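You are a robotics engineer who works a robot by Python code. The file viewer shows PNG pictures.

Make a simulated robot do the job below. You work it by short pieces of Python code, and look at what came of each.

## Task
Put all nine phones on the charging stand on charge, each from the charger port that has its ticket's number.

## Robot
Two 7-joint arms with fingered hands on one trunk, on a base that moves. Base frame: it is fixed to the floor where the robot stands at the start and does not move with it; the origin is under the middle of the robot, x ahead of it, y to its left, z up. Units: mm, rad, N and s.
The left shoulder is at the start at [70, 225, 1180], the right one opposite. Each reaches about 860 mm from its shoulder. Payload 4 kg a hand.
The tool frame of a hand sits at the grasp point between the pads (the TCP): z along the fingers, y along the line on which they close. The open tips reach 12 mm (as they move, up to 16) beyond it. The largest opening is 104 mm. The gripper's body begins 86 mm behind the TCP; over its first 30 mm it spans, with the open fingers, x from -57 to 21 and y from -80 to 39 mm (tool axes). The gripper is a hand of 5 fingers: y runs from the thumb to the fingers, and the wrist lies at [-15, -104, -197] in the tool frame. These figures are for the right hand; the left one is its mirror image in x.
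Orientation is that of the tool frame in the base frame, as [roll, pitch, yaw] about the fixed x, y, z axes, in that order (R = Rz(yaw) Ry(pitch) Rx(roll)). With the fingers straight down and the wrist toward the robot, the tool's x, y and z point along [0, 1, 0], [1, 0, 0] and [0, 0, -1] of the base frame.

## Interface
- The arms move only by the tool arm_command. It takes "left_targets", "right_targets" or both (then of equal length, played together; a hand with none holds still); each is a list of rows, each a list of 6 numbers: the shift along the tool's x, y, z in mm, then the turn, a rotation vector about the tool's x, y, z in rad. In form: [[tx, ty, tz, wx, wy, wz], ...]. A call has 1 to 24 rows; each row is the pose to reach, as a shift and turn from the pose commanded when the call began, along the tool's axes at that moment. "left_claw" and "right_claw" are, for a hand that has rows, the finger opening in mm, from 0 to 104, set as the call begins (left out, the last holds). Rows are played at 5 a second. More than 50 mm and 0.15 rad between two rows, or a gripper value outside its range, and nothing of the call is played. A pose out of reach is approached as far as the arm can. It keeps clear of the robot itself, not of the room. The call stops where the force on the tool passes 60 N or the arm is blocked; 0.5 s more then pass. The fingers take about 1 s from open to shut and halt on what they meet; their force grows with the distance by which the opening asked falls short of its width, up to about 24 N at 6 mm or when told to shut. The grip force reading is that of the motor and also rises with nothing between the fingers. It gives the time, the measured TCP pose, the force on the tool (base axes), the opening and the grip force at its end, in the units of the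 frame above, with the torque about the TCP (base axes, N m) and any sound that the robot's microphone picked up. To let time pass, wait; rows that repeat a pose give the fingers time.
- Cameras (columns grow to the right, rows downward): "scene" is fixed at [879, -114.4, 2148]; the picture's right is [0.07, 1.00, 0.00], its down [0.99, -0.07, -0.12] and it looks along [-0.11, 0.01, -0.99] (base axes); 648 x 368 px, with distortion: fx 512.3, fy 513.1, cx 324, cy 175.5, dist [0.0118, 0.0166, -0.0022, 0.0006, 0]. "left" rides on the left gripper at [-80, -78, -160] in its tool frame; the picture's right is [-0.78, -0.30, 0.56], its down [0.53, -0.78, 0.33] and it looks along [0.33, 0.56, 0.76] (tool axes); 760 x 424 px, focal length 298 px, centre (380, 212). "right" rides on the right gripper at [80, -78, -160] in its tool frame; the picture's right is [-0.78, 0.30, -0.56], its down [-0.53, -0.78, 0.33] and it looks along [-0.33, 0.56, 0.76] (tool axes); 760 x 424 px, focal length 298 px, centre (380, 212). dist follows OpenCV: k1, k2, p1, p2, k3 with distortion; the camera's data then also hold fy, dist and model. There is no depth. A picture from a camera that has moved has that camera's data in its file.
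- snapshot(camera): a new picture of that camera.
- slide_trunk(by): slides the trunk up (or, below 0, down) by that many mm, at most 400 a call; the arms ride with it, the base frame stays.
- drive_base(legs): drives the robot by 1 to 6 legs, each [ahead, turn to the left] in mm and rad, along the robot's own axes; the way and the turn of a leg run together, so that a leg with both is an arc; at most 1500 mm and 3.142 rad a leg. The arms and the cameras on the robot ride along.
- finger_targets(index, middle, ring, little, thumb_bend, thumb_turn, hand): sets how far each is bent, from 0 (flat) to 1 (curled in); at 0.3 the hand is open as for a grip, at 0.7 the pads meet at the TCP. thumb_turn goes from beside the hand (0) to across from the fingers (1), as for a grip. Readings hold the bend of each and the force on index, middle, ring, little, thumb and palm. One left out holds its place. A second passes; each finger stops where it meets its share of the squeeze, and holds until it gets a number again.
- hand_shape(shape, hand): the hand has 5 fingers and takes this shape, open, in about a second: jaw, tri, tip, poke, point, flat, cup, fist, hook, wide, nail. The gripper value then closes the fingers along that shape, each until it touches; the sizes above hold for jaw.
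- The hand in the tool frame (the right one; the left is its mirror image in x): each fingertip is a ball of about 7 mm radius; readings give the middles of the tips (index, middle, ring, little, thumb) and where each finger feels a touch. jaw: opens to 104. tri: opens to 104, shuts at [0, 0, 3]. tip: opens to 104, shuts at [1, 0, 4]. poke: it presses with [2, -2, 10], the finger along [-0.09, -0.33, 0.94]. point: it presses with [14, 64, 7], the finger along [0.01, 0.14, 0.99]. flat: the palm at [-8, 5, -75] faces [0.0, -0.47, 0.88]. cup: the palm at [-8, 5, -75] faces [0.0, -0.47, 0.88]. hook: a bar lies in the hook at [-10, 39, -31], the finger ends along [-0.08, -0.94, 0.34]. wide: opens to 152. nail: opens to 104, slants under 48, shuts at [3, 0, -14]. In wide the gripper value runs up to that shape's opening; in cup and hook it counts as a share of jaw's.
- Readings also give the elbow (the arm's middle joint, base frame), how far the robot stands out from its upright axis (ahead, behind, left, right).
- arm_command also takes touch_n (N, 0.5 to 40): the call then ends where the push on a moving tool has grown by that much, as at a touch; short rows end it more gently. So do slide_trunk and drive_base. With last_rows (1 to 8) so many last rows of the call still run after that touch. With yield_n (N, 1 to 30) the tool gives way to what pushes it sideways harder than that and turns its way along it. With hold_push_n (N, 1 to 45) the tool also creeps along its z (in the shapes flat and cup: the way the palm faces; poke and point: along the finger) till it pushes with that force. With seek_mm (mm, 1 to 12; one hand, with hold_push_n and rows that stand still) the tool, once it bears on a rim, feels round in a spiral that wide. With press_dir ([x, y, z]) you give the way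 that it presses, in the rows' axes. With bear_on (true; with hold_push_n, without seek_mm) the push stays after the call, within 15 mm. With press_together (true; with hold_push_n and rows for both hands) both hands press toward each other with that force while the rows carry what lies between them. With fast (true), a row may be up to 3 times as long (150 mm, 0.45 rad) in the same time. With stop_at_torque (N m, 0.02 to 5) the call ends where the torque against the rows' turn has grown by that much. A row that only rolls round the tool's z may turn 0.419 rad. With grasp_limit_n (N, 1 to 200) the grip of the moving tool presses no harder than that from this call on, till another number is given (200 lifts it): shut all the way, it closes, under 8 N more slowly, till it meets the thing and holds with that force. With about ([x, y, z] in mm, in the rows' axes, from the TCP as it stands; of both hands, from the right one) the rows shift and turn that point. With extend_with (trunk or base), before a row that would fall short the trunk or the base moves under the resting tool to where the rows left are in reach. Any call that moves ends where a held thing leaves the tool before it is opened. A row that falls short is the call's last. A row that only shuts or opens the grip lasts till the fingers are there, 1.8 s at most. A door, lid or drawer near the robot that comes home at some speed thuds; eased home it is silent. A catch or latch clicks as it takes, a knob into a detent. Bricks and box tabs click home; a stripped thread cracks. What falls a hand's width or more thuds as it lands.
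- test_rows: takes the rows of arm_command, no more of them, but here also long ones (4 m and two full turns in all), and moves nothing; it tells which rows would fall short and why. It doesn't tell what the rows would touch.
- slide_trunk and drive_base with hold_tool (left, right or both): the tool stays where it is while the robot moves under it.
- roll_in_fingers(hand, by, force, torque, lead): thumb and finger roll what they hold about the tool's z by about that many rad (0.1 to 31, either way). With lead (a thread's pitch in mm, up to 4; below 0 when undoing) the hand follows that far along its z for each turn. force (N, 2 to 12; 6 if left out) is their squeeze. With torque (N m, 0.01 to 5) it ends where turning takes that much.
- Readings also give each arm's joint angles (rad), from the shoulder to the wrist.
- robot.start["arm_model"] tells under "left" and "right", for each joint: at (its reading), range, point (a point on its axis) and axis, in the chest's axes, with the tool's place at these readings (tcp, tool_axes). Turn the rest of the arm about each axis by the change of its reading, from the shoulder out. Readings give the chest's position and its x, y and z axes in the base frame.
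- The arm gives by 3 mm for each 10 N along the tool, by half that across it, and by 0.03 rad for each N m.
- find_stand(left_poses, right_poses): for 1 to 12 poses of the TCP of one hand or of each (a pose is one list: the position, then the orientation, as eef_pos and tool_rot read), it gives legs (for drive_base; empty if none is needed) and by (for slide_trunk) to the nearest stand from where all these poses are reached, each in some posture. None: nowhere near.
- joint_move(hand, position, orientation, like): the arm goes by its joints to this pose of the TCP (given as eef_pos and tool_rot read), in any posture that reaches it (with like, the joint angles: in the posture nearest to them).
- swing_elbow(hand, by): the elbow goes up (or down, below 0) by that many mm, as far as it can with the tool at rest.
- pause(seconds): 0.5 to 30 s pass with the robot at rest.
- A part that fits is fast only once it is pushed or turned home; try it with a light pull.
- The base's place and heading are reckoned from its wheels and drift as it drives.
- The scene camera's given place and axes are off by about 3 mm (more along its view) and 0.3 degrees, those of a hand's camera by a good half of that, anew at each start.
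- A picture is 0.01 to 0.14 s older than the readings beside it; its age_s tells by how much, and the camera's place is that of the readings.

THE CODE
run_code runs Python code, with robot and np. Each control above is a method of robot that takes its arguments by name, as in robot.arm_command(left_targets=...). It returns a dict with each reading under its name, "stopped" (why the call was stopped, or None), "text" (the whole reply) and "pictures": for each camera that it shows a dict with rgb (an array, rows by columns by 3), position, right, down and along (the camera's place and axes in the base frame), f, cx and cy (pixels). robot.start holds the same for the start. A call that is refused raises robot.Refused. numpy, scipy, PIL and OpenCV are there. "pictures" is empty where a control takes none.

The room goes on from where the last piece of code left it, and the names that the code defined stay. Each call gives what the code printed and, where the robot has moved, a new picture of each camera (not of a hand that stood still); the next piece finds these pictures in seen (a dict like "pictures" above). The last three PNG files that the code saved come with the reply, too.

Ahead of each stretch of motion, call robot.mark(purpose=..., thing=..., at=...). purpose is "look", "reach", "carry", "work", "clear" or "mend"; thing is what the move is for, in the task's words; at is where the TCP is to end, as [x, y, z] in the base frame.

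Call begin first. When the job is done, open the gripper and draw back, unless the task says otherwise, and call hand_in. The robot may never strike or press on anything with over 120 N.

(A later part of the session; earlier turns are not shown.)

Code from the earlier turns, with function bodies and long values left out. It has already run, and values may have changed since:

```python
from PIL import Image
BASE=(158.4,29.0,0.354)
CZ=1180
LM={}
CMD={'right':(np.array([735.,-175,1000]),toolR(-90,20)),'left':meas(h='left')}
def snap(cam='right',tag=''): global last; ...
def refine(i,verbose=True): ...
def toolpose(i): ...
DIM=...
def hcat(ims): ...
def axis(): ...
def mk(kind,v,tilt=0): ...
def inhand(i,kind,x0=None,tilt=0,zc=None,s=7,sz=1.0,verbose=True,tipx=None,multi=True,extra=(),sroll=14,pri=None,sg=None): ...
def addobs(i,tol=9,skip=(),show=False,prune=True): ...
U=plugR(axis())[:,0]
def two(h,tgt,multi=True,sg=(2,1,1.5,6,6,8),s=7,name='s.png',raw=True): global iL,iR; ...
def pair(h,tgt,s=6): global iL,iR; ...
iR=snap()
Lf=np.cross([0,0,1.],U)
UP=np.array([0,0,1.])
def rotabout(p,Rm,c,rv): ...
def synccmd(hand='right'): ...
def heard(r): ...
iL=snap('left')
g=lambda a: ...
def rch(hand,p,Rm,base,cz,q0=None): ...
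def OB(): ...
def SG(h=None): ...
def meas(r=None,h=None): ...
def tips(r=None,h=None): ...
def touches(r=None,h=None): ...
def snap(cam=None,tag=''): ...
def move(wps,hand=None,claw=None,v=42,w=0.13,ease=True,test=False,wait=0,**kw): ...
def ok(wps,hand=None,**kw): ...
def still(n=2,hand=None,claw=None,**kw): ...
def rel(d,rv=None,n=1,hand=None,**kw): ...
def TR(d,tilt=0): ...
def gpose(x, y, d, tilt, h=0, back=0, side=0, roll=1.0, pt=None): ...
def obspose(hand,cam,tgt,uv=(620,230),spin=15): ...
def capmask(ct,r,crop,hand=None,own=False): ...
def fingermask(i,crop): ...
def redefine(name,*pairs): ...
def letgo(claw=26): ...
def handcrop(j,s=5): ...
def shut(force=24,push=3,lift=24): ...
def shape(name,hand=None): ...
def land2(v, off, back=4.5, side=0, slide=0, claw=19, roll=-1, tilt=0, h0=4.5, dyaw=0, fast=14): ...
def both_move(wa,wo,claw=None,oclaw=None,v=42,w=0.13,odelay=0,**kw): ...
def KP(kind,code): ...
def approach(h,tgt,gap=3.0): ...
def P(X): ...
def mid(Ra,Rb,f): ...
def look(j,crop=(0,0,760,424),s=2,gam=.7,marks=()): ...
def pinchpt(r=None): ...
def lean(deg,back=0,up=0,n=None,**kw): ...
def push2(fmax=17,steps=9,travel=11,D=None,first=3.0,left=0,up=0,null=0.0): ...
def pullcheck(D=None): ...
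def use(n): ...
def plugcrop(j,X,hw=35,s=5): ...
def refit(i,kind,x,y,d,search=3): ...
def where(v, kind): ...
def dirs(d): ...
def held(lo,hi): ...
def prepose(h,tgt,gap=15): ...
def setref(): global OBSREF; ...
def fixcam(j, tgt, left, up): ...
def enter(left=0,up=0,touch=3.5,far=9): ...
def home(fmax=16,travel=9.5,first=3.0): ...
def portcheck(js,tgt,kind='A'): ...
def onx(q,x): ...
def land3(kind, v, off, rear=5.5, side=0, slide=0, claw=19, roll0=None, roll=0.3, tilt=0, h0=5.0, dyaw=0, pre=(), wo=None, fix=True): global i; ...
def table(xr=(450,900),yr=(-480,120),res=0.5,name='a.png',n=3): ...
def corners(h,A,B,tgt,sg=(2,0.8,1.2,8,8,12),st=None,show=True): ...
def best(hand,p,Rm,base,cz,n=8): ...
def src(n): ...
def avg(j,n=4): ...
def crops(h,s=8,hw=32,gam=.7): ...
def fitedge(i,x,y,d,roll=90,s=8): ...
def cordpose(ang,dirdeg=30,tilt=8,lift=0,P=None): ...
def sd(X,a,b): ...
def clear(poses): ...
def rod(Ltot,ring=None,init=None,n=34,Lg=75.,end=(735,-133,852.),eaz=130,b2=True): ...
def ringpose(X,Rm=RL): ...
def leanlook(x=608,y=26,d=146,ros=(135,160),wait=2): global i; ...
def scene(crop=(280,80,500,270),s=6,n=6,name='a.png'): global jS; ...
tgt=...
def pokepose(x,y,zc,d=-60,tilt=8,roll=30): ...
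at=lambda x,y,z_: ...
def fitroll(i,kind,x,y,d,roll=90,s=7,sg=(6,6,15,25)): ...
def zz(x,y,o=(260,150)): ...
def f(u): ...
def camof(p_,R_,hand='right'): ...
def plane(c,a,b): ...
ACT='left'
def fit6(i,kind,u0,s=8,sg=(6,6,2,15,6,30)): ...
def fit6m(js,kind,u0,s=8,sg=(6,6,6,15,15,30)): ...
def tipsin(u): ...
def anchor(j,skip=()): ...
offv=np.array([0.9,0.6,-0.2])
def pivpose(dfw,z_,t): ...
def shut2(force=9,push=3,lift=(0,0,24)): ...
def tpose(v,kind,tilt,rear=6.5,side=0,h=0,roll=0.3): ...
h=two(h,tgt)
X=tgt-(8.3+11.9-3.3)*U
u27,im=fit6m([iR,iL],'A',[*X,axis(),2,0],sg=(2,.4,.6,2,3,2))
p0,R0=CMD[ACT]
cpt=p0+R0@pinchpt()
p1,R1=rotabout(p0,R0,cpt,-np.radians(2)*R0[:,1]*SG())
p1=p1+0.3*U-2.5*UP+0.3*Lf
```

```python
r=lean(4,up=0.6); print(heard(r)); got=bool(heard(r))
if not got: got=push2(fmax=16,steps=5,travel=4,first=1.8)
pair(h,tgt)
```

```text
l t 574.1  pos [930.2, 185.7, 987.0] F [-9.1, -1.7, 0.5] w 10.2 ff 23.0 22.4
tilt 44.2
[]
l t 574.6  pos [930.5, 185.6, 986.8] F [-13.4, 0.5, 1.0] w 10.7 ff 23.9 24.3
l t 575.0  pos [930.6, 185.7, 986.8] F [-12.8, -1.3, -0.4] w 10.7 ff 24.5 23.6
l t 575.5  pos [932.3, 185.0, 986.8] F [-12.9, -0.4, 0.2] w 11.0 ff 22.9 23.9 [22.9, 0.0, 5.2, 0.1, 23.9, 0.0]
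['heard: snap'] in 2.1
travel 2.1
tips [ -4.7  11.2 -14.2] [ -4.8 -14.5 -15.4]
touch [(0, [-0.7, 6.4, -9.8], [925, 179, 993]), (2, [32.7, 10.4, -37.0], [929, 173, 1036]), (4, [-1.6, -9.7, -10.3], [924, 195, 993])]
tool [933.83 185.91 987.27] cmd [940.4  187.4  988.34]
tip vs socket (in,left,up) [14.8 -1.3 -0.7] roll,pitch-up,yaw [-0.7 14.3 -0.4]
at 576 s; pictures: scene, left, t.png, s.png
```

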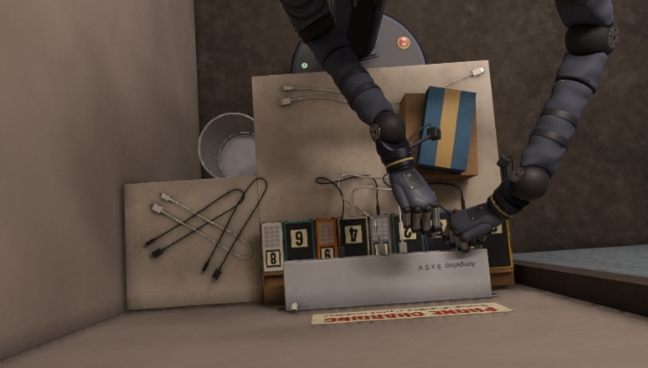

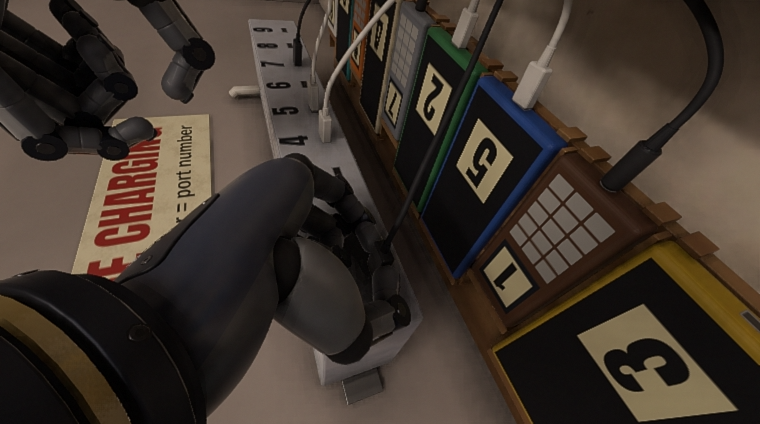

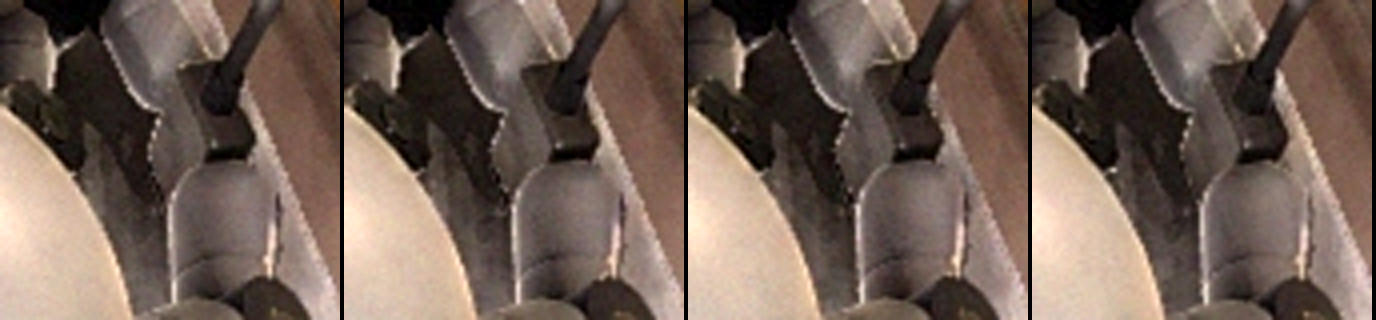

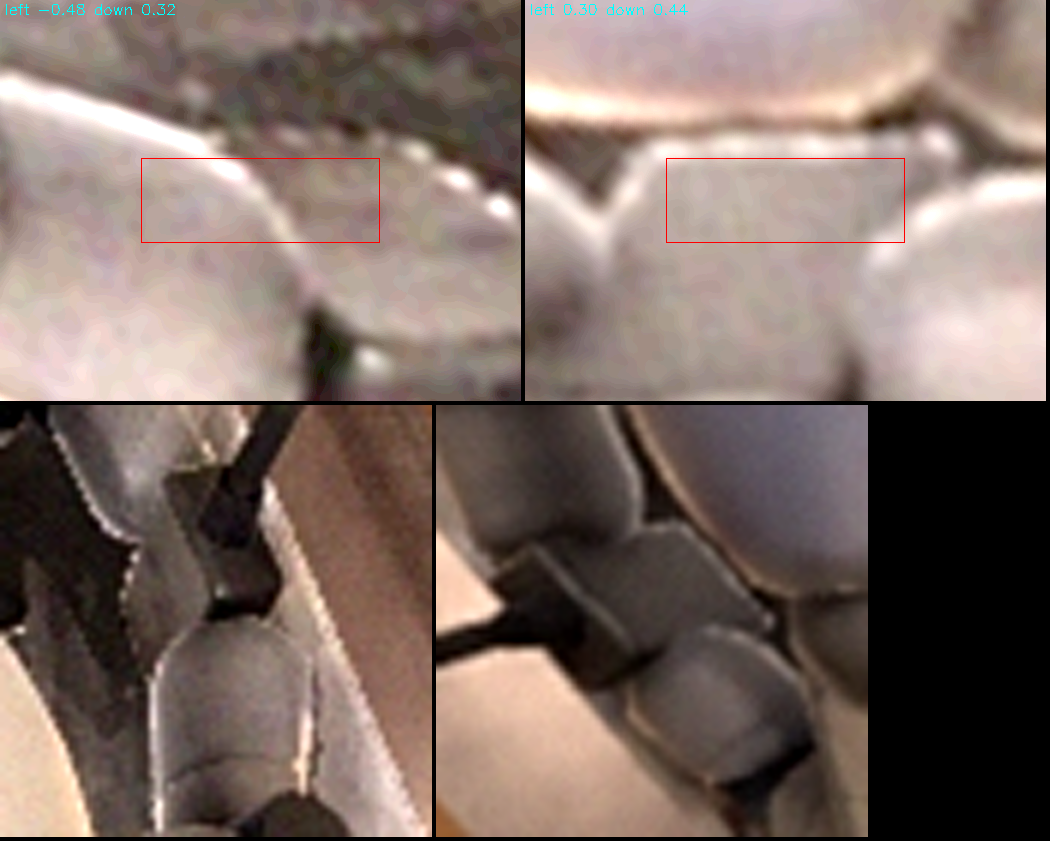

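```python
r=pullcheck(); touches()
if np.array(r[ACT+'_force'])@U>1.2:
    r=letgo(18); use('p1'); p0,R0=CMD[ACT]
    r=move([(p0-8*U+[0,0,8],R0),(p0-30*U+[0,12,45],mid(R0,TR(0,30),.6))],v=16)
    j_=snap(OB()); anchor(j_); k_=snap(); addobs(k_); refine(k_,False)
    Image.fromarray(portcheck([j_,k_],tgt,'A')).save('s.png'); table((450,900),(-260,360),0.5)
```

```text
l t 576.9  pos [931.6, 186.9, 988.6] F [1.4, -1.1, -1.7] w 9.8 ff 20.8 20.5
pull 1.4 []
touch [(0, [0.2, 6.7, -10.1], [925, 180, 996]), (4, [-0.9, -9.2, -12.0], [923, 196, 997])]
l t 578.4  pos [930.8, 187.2, 989.8] F [-0.5, -0.6, 0.7] w 17.7 ff 0.0 0.0
l t 580.3  pos [900.0, 199.3, 1035.7] F [0.1, -0.6, 0.2] w 17.7 ff 0.0 0.0
at 580 s; pictures: scene, left, s.png, a.png
```

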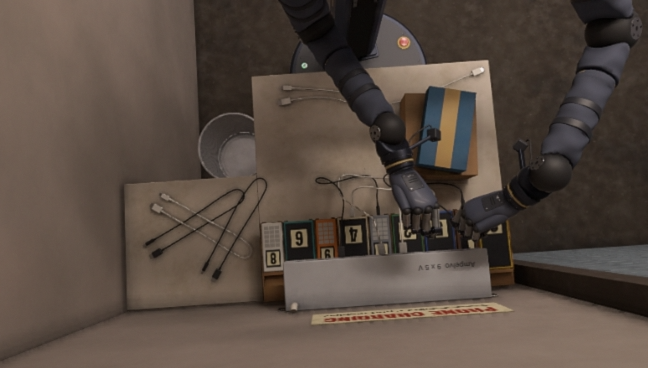

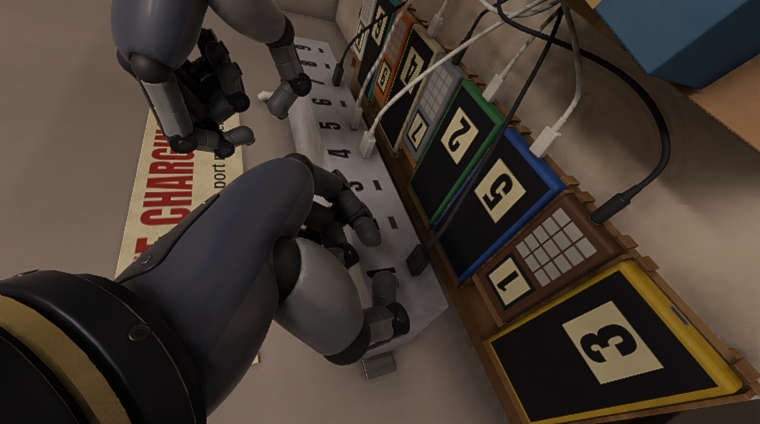

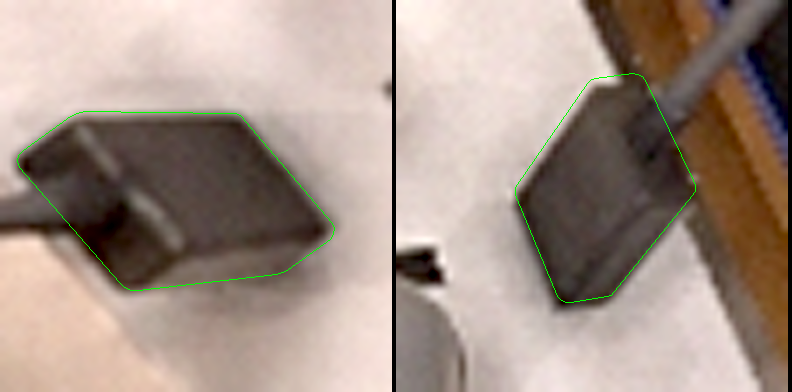

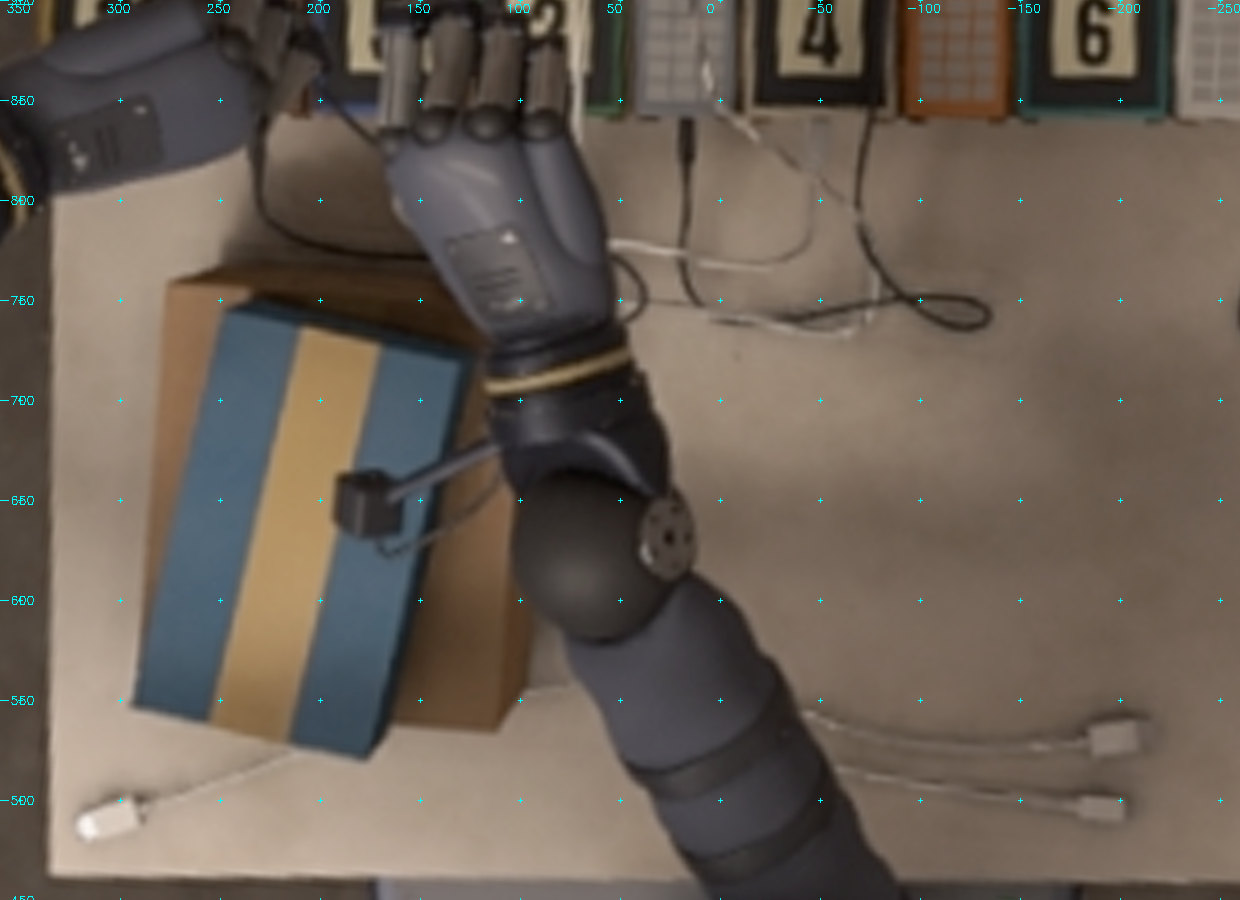

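```python
THING='USB-A plug of the cable for phone 2'; tgt=LM['p2'].copy(); DEST=[908,141,992]; WHITE=True
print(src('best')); print(last['chest position'])
vW=np.array([491,303,108.]); TL=35
back=DIM['A']['L']/2-6.0-8*np.sin(np.radians(TL)); pg,Rg=gpose(*vW,TL,back=back,roll=0.3)
WA=[(np.array([800,290,1090.]),TR(25,30)),(np.array([620,340,1050.]),TR(70,33)),(np.array([510,325,950.]),TR(102,35)),(pg+[0,0,27],Rg),(pg,Rg)]
print(ok(WA))
WB=[(pg+[0,0,24],Rg),(np.array([500,230,930.]),TR(90,35)),(np.array([525,120,975.]),TR(62,35)),(np.array([590,35,990.]),TR(30,35))]
for p_,R_ in WA+WB+[(np.array([700,30,1000.]),TR(12,35))]:
    print(p_.round(),'wrist',(p_+R_@[15,-104,-197]).round(),'cam',(p_+R_@[-80,-78,-160]).round(),rch('left',p_,R_,BASE,CZ))
print(move(WA+WB,test=True)[:900])
```

```text
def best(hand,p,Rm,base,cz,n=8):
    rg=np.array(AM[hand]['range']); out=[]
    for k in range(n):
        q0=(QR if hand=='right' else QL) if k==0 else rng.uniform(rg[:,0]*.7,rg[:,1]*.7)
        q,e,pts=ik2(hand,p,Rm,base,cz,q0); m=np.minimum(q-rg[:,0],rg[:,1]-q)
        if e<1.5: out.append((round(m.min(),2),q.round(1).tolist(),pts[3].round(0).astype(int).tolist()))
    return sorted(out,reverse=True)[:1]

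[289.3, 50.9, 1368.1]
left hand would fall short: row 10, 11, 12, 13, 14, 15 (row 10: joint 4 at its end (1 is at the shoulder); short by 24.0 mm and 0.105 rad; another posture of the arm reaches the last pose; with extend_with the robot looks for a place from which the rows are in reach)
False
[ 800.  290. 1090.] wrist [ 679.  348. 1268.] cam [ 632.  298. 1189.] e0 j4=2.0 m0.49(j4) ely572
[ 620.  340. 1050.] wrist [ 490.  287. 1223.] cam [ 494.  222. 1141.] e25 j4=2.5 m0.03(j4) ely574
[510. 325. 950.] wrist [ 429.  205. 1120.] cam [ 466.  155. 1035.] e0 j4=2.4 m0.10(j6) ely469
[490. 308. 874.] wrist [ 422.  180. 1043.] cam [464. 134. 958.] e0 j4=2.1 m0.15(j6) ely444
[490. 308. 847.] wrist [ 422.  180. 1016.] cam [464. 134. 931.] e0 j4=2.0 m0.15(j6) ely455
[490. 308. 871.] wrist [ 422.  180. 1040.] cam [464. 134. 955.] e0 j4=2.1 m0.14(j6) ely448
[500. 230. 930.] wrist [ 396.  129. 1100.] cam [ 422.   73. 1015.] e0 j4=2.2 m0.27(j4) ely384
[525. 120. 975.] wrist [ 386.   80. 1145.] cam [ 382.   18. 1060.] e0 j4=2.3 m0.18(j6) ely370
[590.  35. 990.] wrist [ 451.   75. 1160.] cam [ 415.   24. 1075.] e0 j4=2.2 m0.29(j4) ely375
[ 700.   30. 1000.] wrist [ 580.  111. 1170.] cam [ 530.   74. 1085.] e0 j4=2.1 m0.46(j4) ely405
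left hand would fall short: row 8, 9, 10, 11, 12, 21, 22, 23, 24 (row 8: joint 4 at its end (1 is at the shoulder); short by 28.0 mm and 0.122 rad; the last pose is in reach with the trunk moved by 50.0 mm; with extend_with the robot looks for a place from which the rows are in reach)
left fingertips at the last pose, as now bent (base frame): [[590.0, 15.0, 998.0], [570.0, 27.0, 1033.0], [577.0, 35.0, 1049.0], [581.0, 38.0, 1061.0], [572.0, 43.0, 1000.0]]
at 580 s; pictures: scene
```

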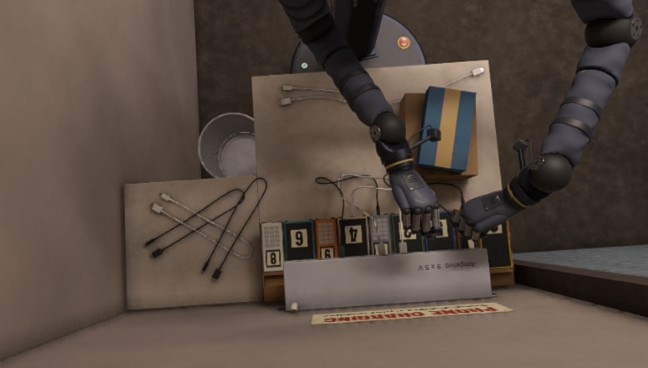

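```python
pp2,Rp2=prepose(mk('A',np.array([-1.7,-0.85,-3.7,0,3,0.]),35),tgt,10)
WA=[(np.array([800,320,1050.]),TR(25,32)),(np.array([640,370,990.]),TR(65,35)),(np.array([515,335,925.]),TR(100,35)),(pg+[0,0,27],Rg),(pg,Rg)]
WB=[(pg+[0,0,24],Rg),(np.array([500,230,920.]),TR(90,35)),(np.array([525,115,955.]),TR(64,35)),(np.array([595,30,975.]),TR(34,35)),(np.array([700,30,995.]),TR(15,35)),(np.array([820,100,1010.]),TR(4,35)),(pp2,Rp2)]
po2,Ro2=obspose('right',(705,76,1100),LM['p2']+[-16,0,0])
for cz in (1368,1420):
    print(cz)
    for p_,R_ in WA+WB: print('  ',p_.round(),rch('left',p_,R_,BASE,cz),(p_+R_@[15,-104,-197]).round())
    print('  obs',rch('right',po2,Ro2,BASE,cz),rch('right',po2+[-40,-230,0],Ro2,BASE,cz))
```

```text
1368
   [ 800.  320. 1050.] e0 j4=2.0 m0.55(j4) ely576 [ 673.  376. 1225.]
   [640. 370. 990.] e0 j4=2.4 m0.14(j4) ely589 [ 503.  323. 1160.]
   [515. 335. 925.] e0 j4=2.3 m0.13(j6) ely501 [ 430.  218. 1095.]
   [490. 308. 874.] e0 j4=2.1 m0.16(j6) ely443 [ 422.  180. 1043.]
   [490. 308. 847.] e0 j4=2.0 m0.14(j6) ely457 [ 422.  180. 1016.]
   [490. 308. 871.] e0 j4=2.1 m0.17(j6) ely444 [ 422.  180. 1040.]
   [500. 230. 920.] e0 j4=2.2 m0.27(j6) ely394 [ 396.  129. 1090.]
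   [525. 115. 955.] e0 j4=2.2 m0.18(j6) ely369 [ 387.   70. 1125.]
   [595.  30. 975.] e0 j4=2.1 m0.37(j4) ely364 [ 453.   60. 1145.]
   [700.  30. 995.] e0 j4=2.0 m0.48(j4) ely397 [ 576.  104. 1165.]
   [ 820.  100. 1010.] e0 j4=1.7 m0.77(j4) ely464 [ 712.  197. 1180.]
   [908. 141. 992.] e0 j4=1.3 m0.81(j2) ely438 [ 812.  246. 1165.]
  obs e0 j4=1.9 m0.59(j4) ely-260 e0 j4=2.1 m0.42(j4) ely-467
1420
   [ 800.  320. 1050.] e0 j4=1.9 m0.64(j4) ely566 [ 673.  376. 1225.]
   [640. 370. 990.] e0 j4=2.2 m0.29(j4) ely573 [ 503.  323. 1160.]
   [515. 335. 925.] e0 j4=2.1 m0.20(j6) ely500 [ 430.  218. 1095.]
   [490. 308. 874.] e0 j4=1.9 m0.15(j6) ely459 [ 422.  180. 1043.]
   [490. 308. 847.] e0 j4=1.8 m0.22(j6) ely450 [ 422.  180. 1016.]
   [490. 308. 871.] e0 j4=1.9 m0.20(j6) ely451 [ 422.  180. 1040.]
   [500. 230. 920.] e0 j4=2.0 m0.22(j6) ely421 [ 396.  129. 1090.]
   [525. 115. 955.] e0 j4=2.0 m0.31(j6) ely376 [ 387.   70. 1125.]
   [595.  30. 975.] e0 j4=2.0 m0.51(j4) ely369 [ 453.   60. 1145.]
   [700.  30. 995.] e0 j4=1.9 m0.60(j4) ely402 [ 576.  104. 1165.]
   [ 820.  100. 1010.] e0 j4=1.6 m0.87(j2) ely451 [ 712.  197. 1180.]
   [908. 141. 992.] e0 j4=1.2 m0.76(j2) ely424 [ 812.  246. 1165.]
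  obs e0 j4=1.8 m0.67(j2) ely-230 e0 j4=2.0 m0.56(j4) ely-451
at 580 s; pictures: none, as the robot has not moved
```

```python
WO=[(po2+[-10,-170,0],Ro2)]
a=ok(WA); b=ok(WO,'right'); t=move(WA+WB[:5],test=True); print(t[:300])
if a and b:
    robot.mark(purpose='reach',thing=THING,at=pg.round(0).tolist())
    r=both_move(WA[:-1],WO,claw=22,v=42)
    i=snap(); avg(i,2); addobs(i); refine(i,False); vW,off,im=refit(i,'A',*vW,search=4.5); e=where(vW,'A'); u_,im2=fitroll(i,'A',*vW,roll=0)
    Image.fromarray(hcat([im,im2])).save('s.png')
```

```text
left hand would fall short: row 21, 22, 23, 24 (row 21: the arm would meet the other arm; short by 22.0 mm and 0.105 rad; the last pose is in reach with the trunk moved by 50.0 mm; with extend_with the robot looks for a place from which the rows are in reach)
left fingertips at the last pose, as now
l t 584.2  pos [492.5, 307.2, 871.2] F [-0.1, 0.7, -0.2] w 21.6 ff 0.0 0.0
r t 584.2  pos [887.6, -139.8, 1094.2] F [0.5, -0.7, -0.7] w 18.5 ff 0.0 0.0
Traceback (most recent call last):
  File "code353", line 7, in <module>
    i=snap(); avg(i,2); addobs(i); refine(i,False); vW,off,im=refit(i,'A',*vW,search=4.5); e=where(vW,'A'); u_,im2=fitroll(i,'A',*vW,roll=0)
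              ~~~^^^^^
  File "code188", line 4, in avg
    print('diff',np.abs(ims[1].astype(float)-ims[2]).mean().round(2))
                                             ~~~^^^
IndexError: list index out of range
at 584 s; pictures: scene, right, left
```

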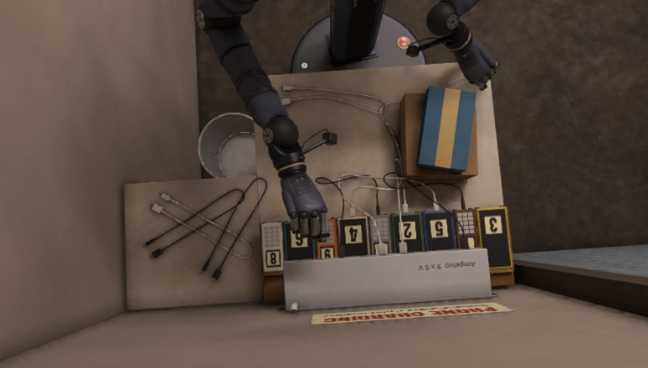

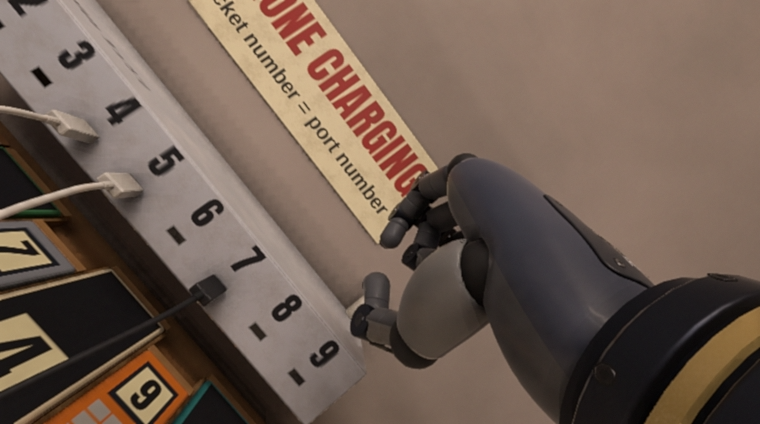

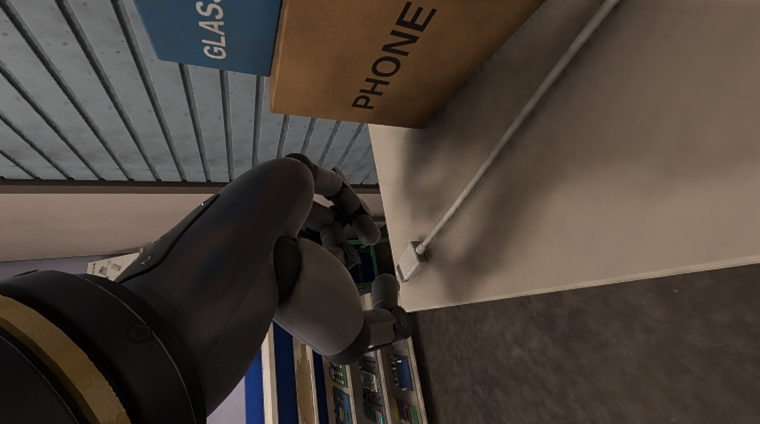

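```python
i=snap(); avg(i,3); addobs(i); refine(i,False); vW,off,im=refit(i,'A',*vW,search=4.5); e=where(vW,'A'); u_,im2=fitroll(i,'A',*vW,roll=0)
Image.fromarray(hcat([im,im2])).save('s.png')
print(move([(pg,Rg)]+WB,test=True)[:300])
table((450,900),(-260,360),0.5)
```

```text
diff 0.83
plug [493.51 307.01  97.49] off [ 6.17  2.96 -1.31]
pads from rear, side, height [ 5.8  4.6 32.1]
fit [493.49 306.85  97.65   0.34] 4691
every row is in reach
left fingertips at the last pose, as now bent (base frame): [[898.0, 122.0, 1002.0], [888.0, 145.0, 1037.0], [898.0, 148.0, 1052.0], [904.0, 149.0, 1064.0], [897.0, 159.0, 1003.0]]
at 584 s; pictures: scene, s.png, a.png
```

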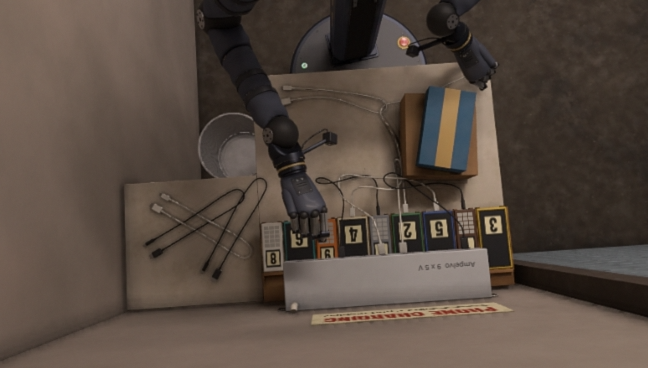

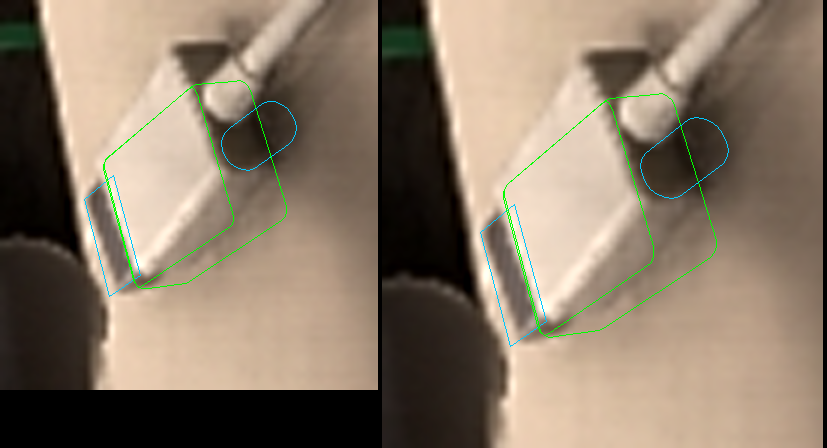

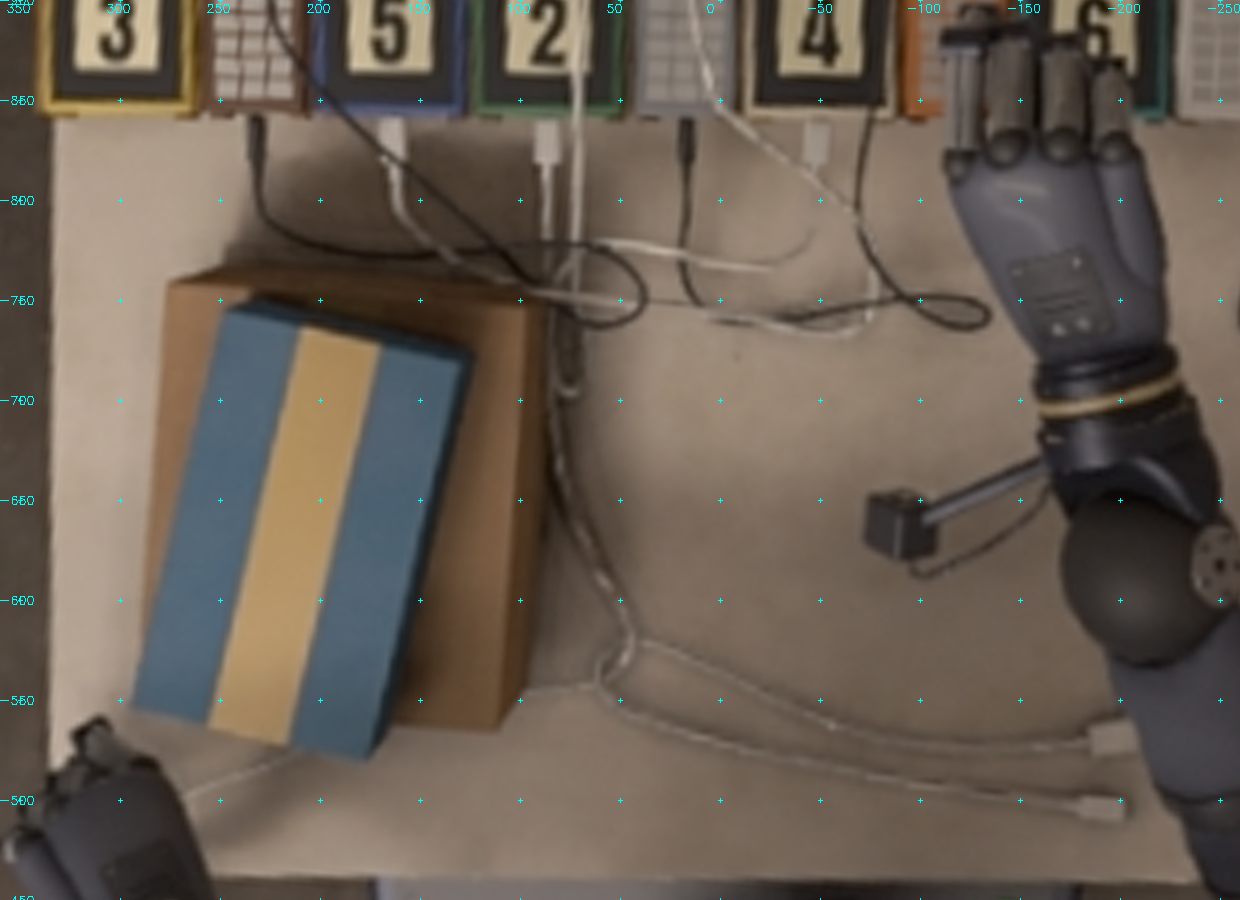

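```python
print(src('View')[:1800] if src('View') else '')
best_=[]
for d0 in (106,112):
    for dx in (0,2.5):
        v_,off,im=refit(i,'A',497+dx,307,d0,search=0); best_.append(im)
Image.fromarray(hcat(best_)).save('s.png')
```

```text
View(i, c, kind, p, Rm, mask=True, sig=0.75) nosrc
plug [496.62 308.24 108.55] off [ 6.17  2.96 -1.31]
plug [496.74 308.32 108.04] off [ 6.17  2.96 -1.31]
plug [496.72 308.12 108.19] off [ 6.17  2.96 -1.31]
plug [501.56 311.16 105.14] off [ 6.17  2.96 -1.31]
at 584 s; pictures: s.png
```

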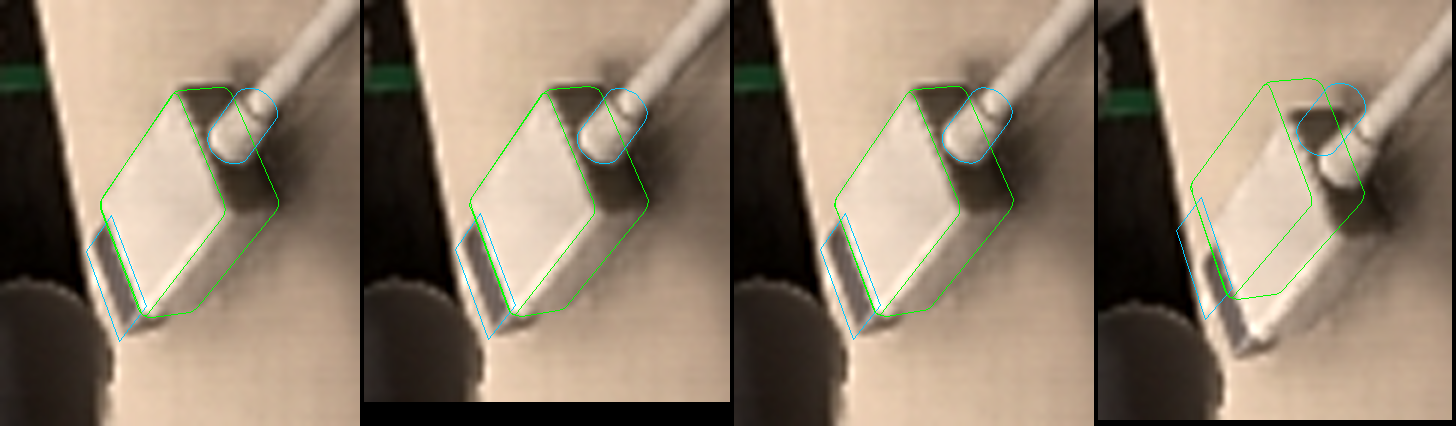

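```python
def landA(v,off,tilt=37,rear=4.5,side=0.0,claw=22,kind='A',h0=5):
    global i
    back=DIM[kind]['L']/2-rear-8*np.sin(np.radians(tilt)); pg,Rg=gpose(*v,tilt,back=back,side=side,roll=0.3); pg[:2]-=off[:2]; dv,lv=dirs(v[2])
    r=move([(pg+[0,0,h0+7],Rg),(pg+[0,0,h0+1],Rg)],claw=claw,v=10,touch_n=4)
    i=snap(); addobs(i); refine(i,False); v1,off1,im=refit(i,kind,*v,search=1.5); e=where(v1,kind)
    c=dv*float(np.clip(rear-e[0],-3,3))*.8+lv*float(np.clip(side-e[1],-3,3))*.8
    r=move([(pg+c+[0,0,h0-1],Rg),(pg+c+[0,0,-5],Rg)],v=4,ease=False,touch_n=2.0); tips(); touches()
    i=snap(); addobs(i); refine(i,False); v2,off2,im2=refit(i,kind,*v1,search=1.5); where(v2,kind)
    print('hand dir',round(np.degrees(np.arctan2(*(-SG()*toolpose(i)[1][[1,0],0]))),1))
    Image.fromarray(hcat([im,im2])).save('s.png'); return v2,off2
def bite(rise=1.0,shift=(0,0,0),lift=5):
    CMD[ACT]=(synccmd(ACT),meas(None,ACT)[1]); p0,R0=CMD[ACT]; pm=meas()[0]
    r=move([(np.r_[p0[:2],pm[2]+rise]+shift,R0)],v=2,ease=False)
    r=still(2,claw=0,grasp_limit_n=5); tips(); touches(); ia=snap()
    r=still(2,claw=0,grasp_limit_n=22); tips(); touches(); ib=snap()
    robot.mark(purpose='carry',thing=THING,at=DEST)
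    p0,R0=CMD[ACT]; r=move([(p0+[0,0,lift],R0)],v=2.5,ease=False); tips(); touches(); ic=snap()
    Image.fromarray(hcat([handcrop(j) for j in (ia,ib,ic)])).save('t.png'); return ic
vW,off=landA(np.array([496.7,308.2,108.2]),off)
```

```text
l t 585.5  pos [492.1, 306.2, 849.9] F [0.7, -0.7, -0.2] w 21.6 ff 0.0 0.1
plug [497.2  306.95 107.02] off [ 5.92  1.69 -2.59]
pads from rear, side, height [ 5.9 -0.3  9.8]
l t 586.5 stopped in row 2 touch pos [491.3, 306.7, 848.7] F [0.7, -0.2, 0.6] w 21.9 ff 0.1 0.4
tips [ -2.2  17.7 -14.2] [ -2.7 -18.7 -14.7]
touch None
plug [495.58 303.09 107.15] off [ 3.89 -0.27 -0.22]
pads from rear, side, height [6.5 0.  8.9]
hand dir 107.9
at 586 s; pictures: scene, left, s.png
```

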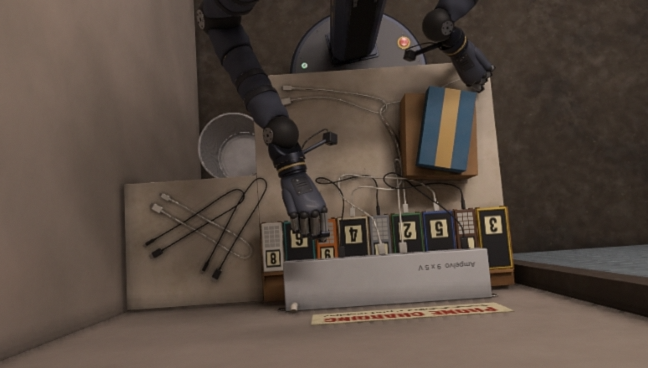

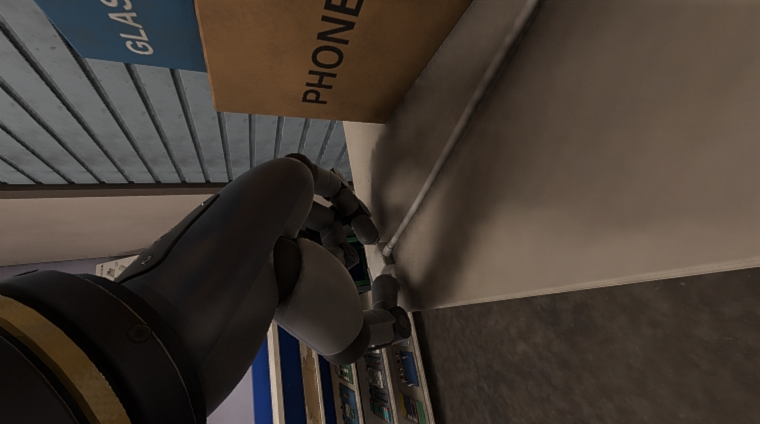

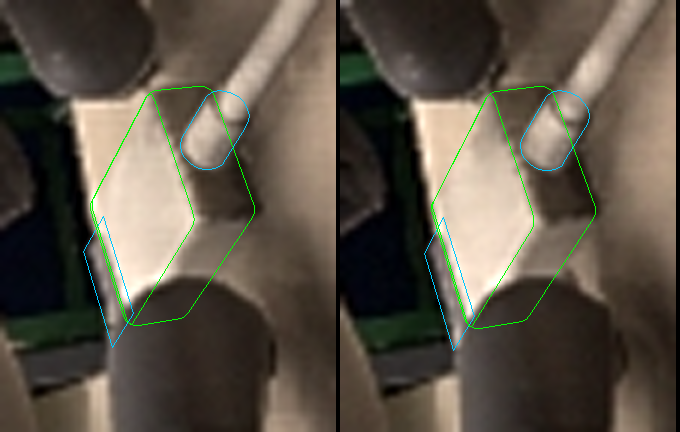

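```python
ic=bite(rise=0.7)
h=inhand(ic,'A',tilt=37,x0=[-0.5,-1,-4,0,0,0],pri=np.array([-0.5,-1,-4,0,0,0.]),sg=[3,.8,1.5,6,6,8],multi=False); Image.fromarray(h['im']).save('s.png')
```

```text
cmd-meas [-0.3  0.1  0.3] my cmd-meas [-0.7  1.7  0. ]
l t 586.7  pos [491.2, 306.6, 848.7] F [0.1, 0.3, 0.4] w 21.9 ff 0.0 0.4
l t 588.2  pos [491.9, 306.3, 849.4] F [-0.6, -0.8, 1.1] w 11.5 ff 4.4 5.1
tips [ -3.5  12.  -13. ] [ -3.2 -14.7 -15.3]
touch [(0, [-1.7, 7.0, -11.1], [501, 301, 857]), (4, [-3.0, -8.7, -10.4], [486, 295, 856])]
l t 589.0  pos [492.0, 306.2, 849.8] F [-0.2, -0.4, 2.1] w 10.1 ff 19.4 19.3
tips [ -3.5  12.  -13. ] [ -3.2 -14.7 -15.3]
touch [(0, [0.2, 7.6, -9.4], [501, 303, 857]), (4, [0.2, -8.2, -9.6], [486, 298, 858])]
l t 589.9  pos [490.9, 305.9, 855.3] F [0.0, 0.4, 0.4] w 9.2 ff 18.8 18.9
tips [ -3.5  12.  -13. ] [ -3.2 -14.5 -13.6]
touch [(0, [-0.1, 5.8, -7.9], [498, 303, 862]), (4, [-1.6, -10.5, -8.5], [483, 297, 861])]
inhand 800 [ 1.72  1.37 -0.07  1.13  2.24 -6.35] prior [-0.5 -1.  -4. ] tip [18.31  0.97 11.45] cost 558
at 590 s; pictures: scene, left, t.png, s.png
```

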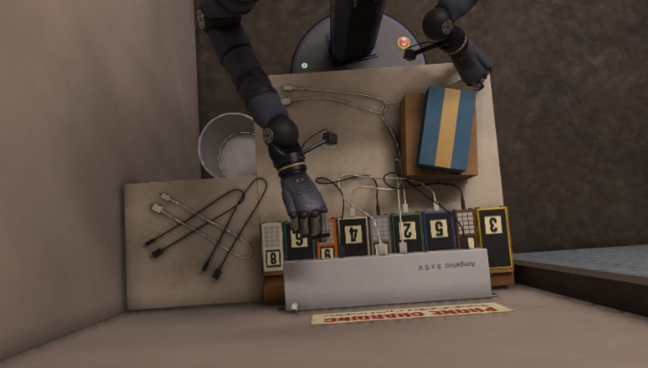

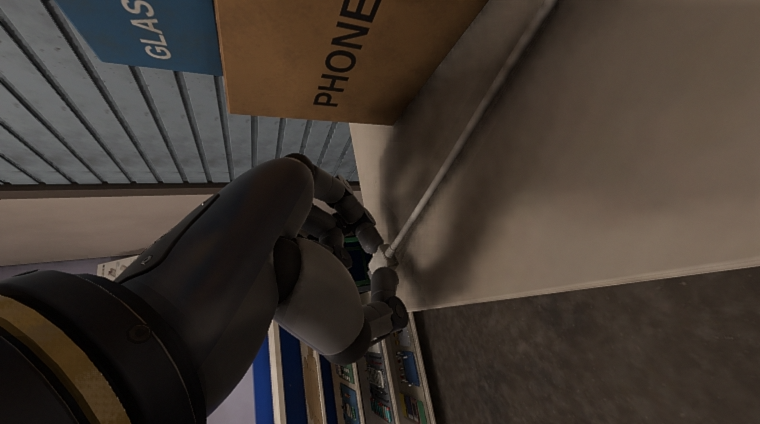

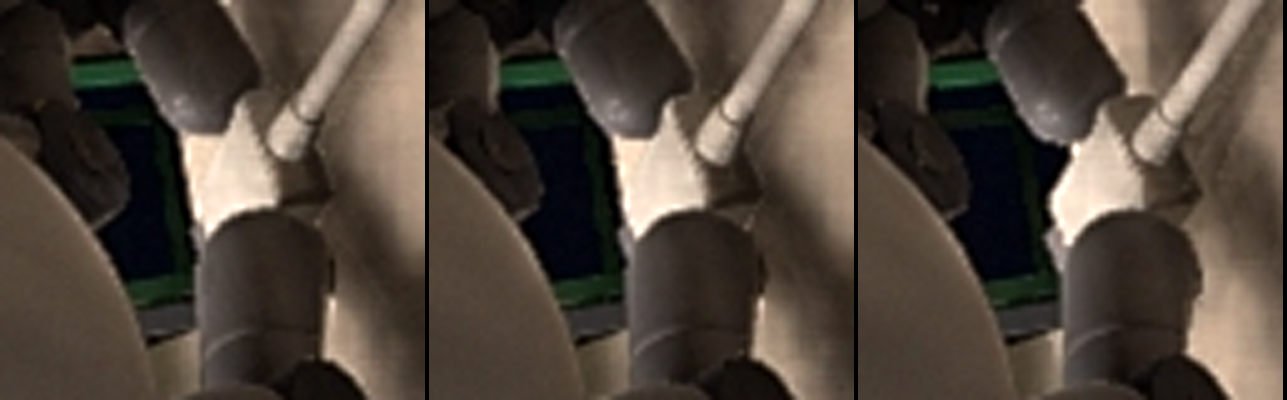

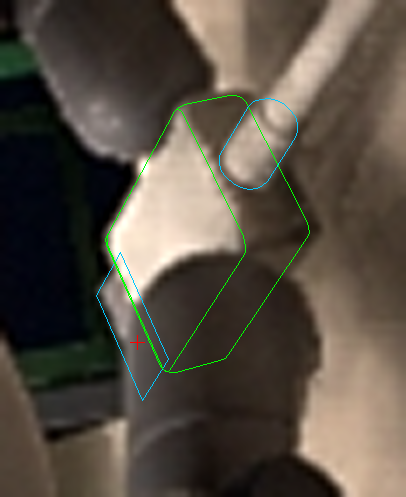

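```python
p0,R0=CMD[ACT]
W=[(p0+[2,-10,35],R0),(np.array([497,230,930.]),TR(92,37)),(np.array([515,115,955.]),TR(68,37)),(np.array([585,15,965.]),TR(36,37)),(np.array([690,0,975.]),TR(14,37))]
if ok(W):
    r=move(W,v=32,w=0.12); tips(); touches(); i=snap()
    table((450,900),(-260,360),0.5); Image.fromarray(handcrop(i,6)).save('s.png')
```

```text
l t 593.7  pos [689.7, 0.1, 974.2] F [0.3, 0.6, -0.2] w 9.1 ff 19.7 19.6
tips [ -3.1  10.9 -12.4] [ -3.2 -14.5 -13.6]
touch [(0, [1.0, 6.5, -8.5], [687, -7, 982]), (4, [0.0, -10.4, -7.8], [683, 9, 980])]
at 594 s; pictures: scene, left, a.png, s.png
```

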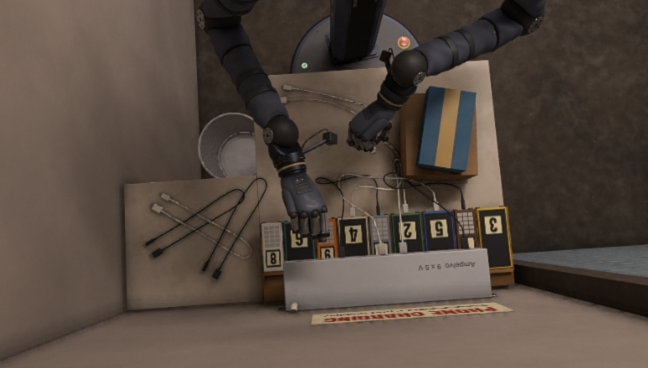

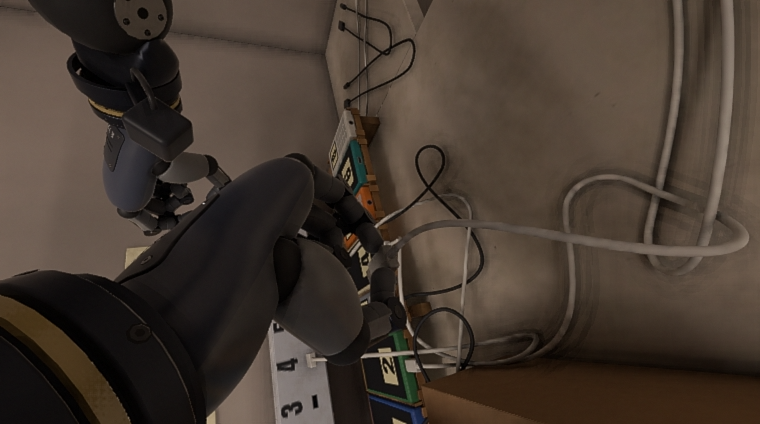

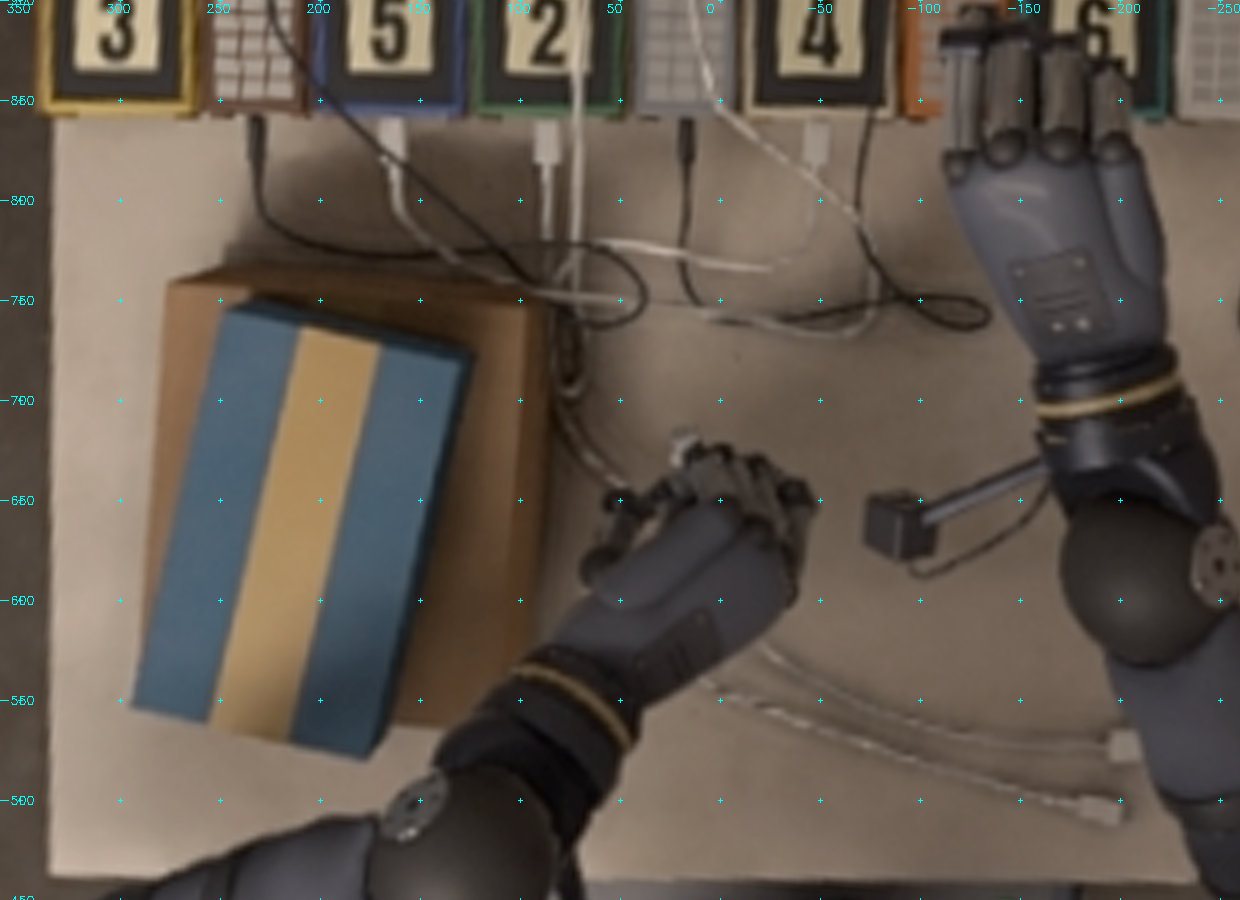

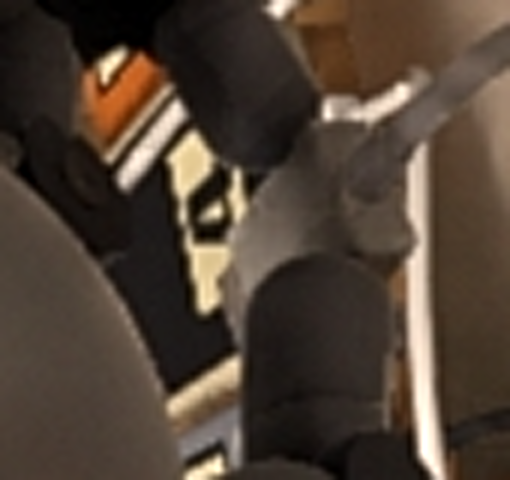

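```python
h=mk('A',np.array([-0.5,-1.2,-3.5,0,3,-2.]),37)
pp,Rp_=prepose(h,tgt,11); pp=pp-offv; print(pp)
W=[(np.array([765,50,1002.]),TR(10,36)),(np.array([840,112,1008.]),TR(4,35)),(pp-12*U+[0,-2,3],Rp_),(pp,Rp_)]
po2,Ro2=obspose('right',(705,74,1096),LM['p2']+[-16,0,0])
if ok(W):
    r=both_move(W,[(po2,Ro2)],v=22,w=0.1,odelay=7); tips(); touches(); print(held(7,13))
    OBSREF=snap(OB()); addobs(OBSREF,skip=['p2'],show=True); refine(OBSREF); h=two(h,tgt)
```

```text
[904.83 140.4  992.07]
l t 597.6  pos [904.9, 139.0, 993.6] F [-0.1, -0.4, -0.4] w 8.7 ff 19.5 19.8
r t 597.6  pos [897.0, 30.3, 1093.4] F [-0.7, -0.9, 0.0] w 18.5 ff 0.0 0.1
tips [ -3.1  10.9 -12.4] [ -1.3 -14.6 -13.6]
touch [(0, [1.0, 5.5, -8.3], [901, 133, 1001]), (4, [1.7, -10.1, -7.3], [902, 149, 1001])]
True
pic 805 ['p3'] shift [ 2.5 -0.6  1.7] rot [-0.2  1.1 -0.4] rms 0.07
fit2 [ 1.38 -1.83 -5.31 -6.92 -3.49 -8.1 ] tip [16.63  0.6   7.72] cost 433
tip vs socket (in,left,up) [-10.6  -2.5   2.8] roll,pitch-up,yaw [-7.5 -4.8 -7. ]
['p6', 't9', 't7', 't1'] 1
at 598 s; pictures: scene, right, left, obs.png, s.png
```

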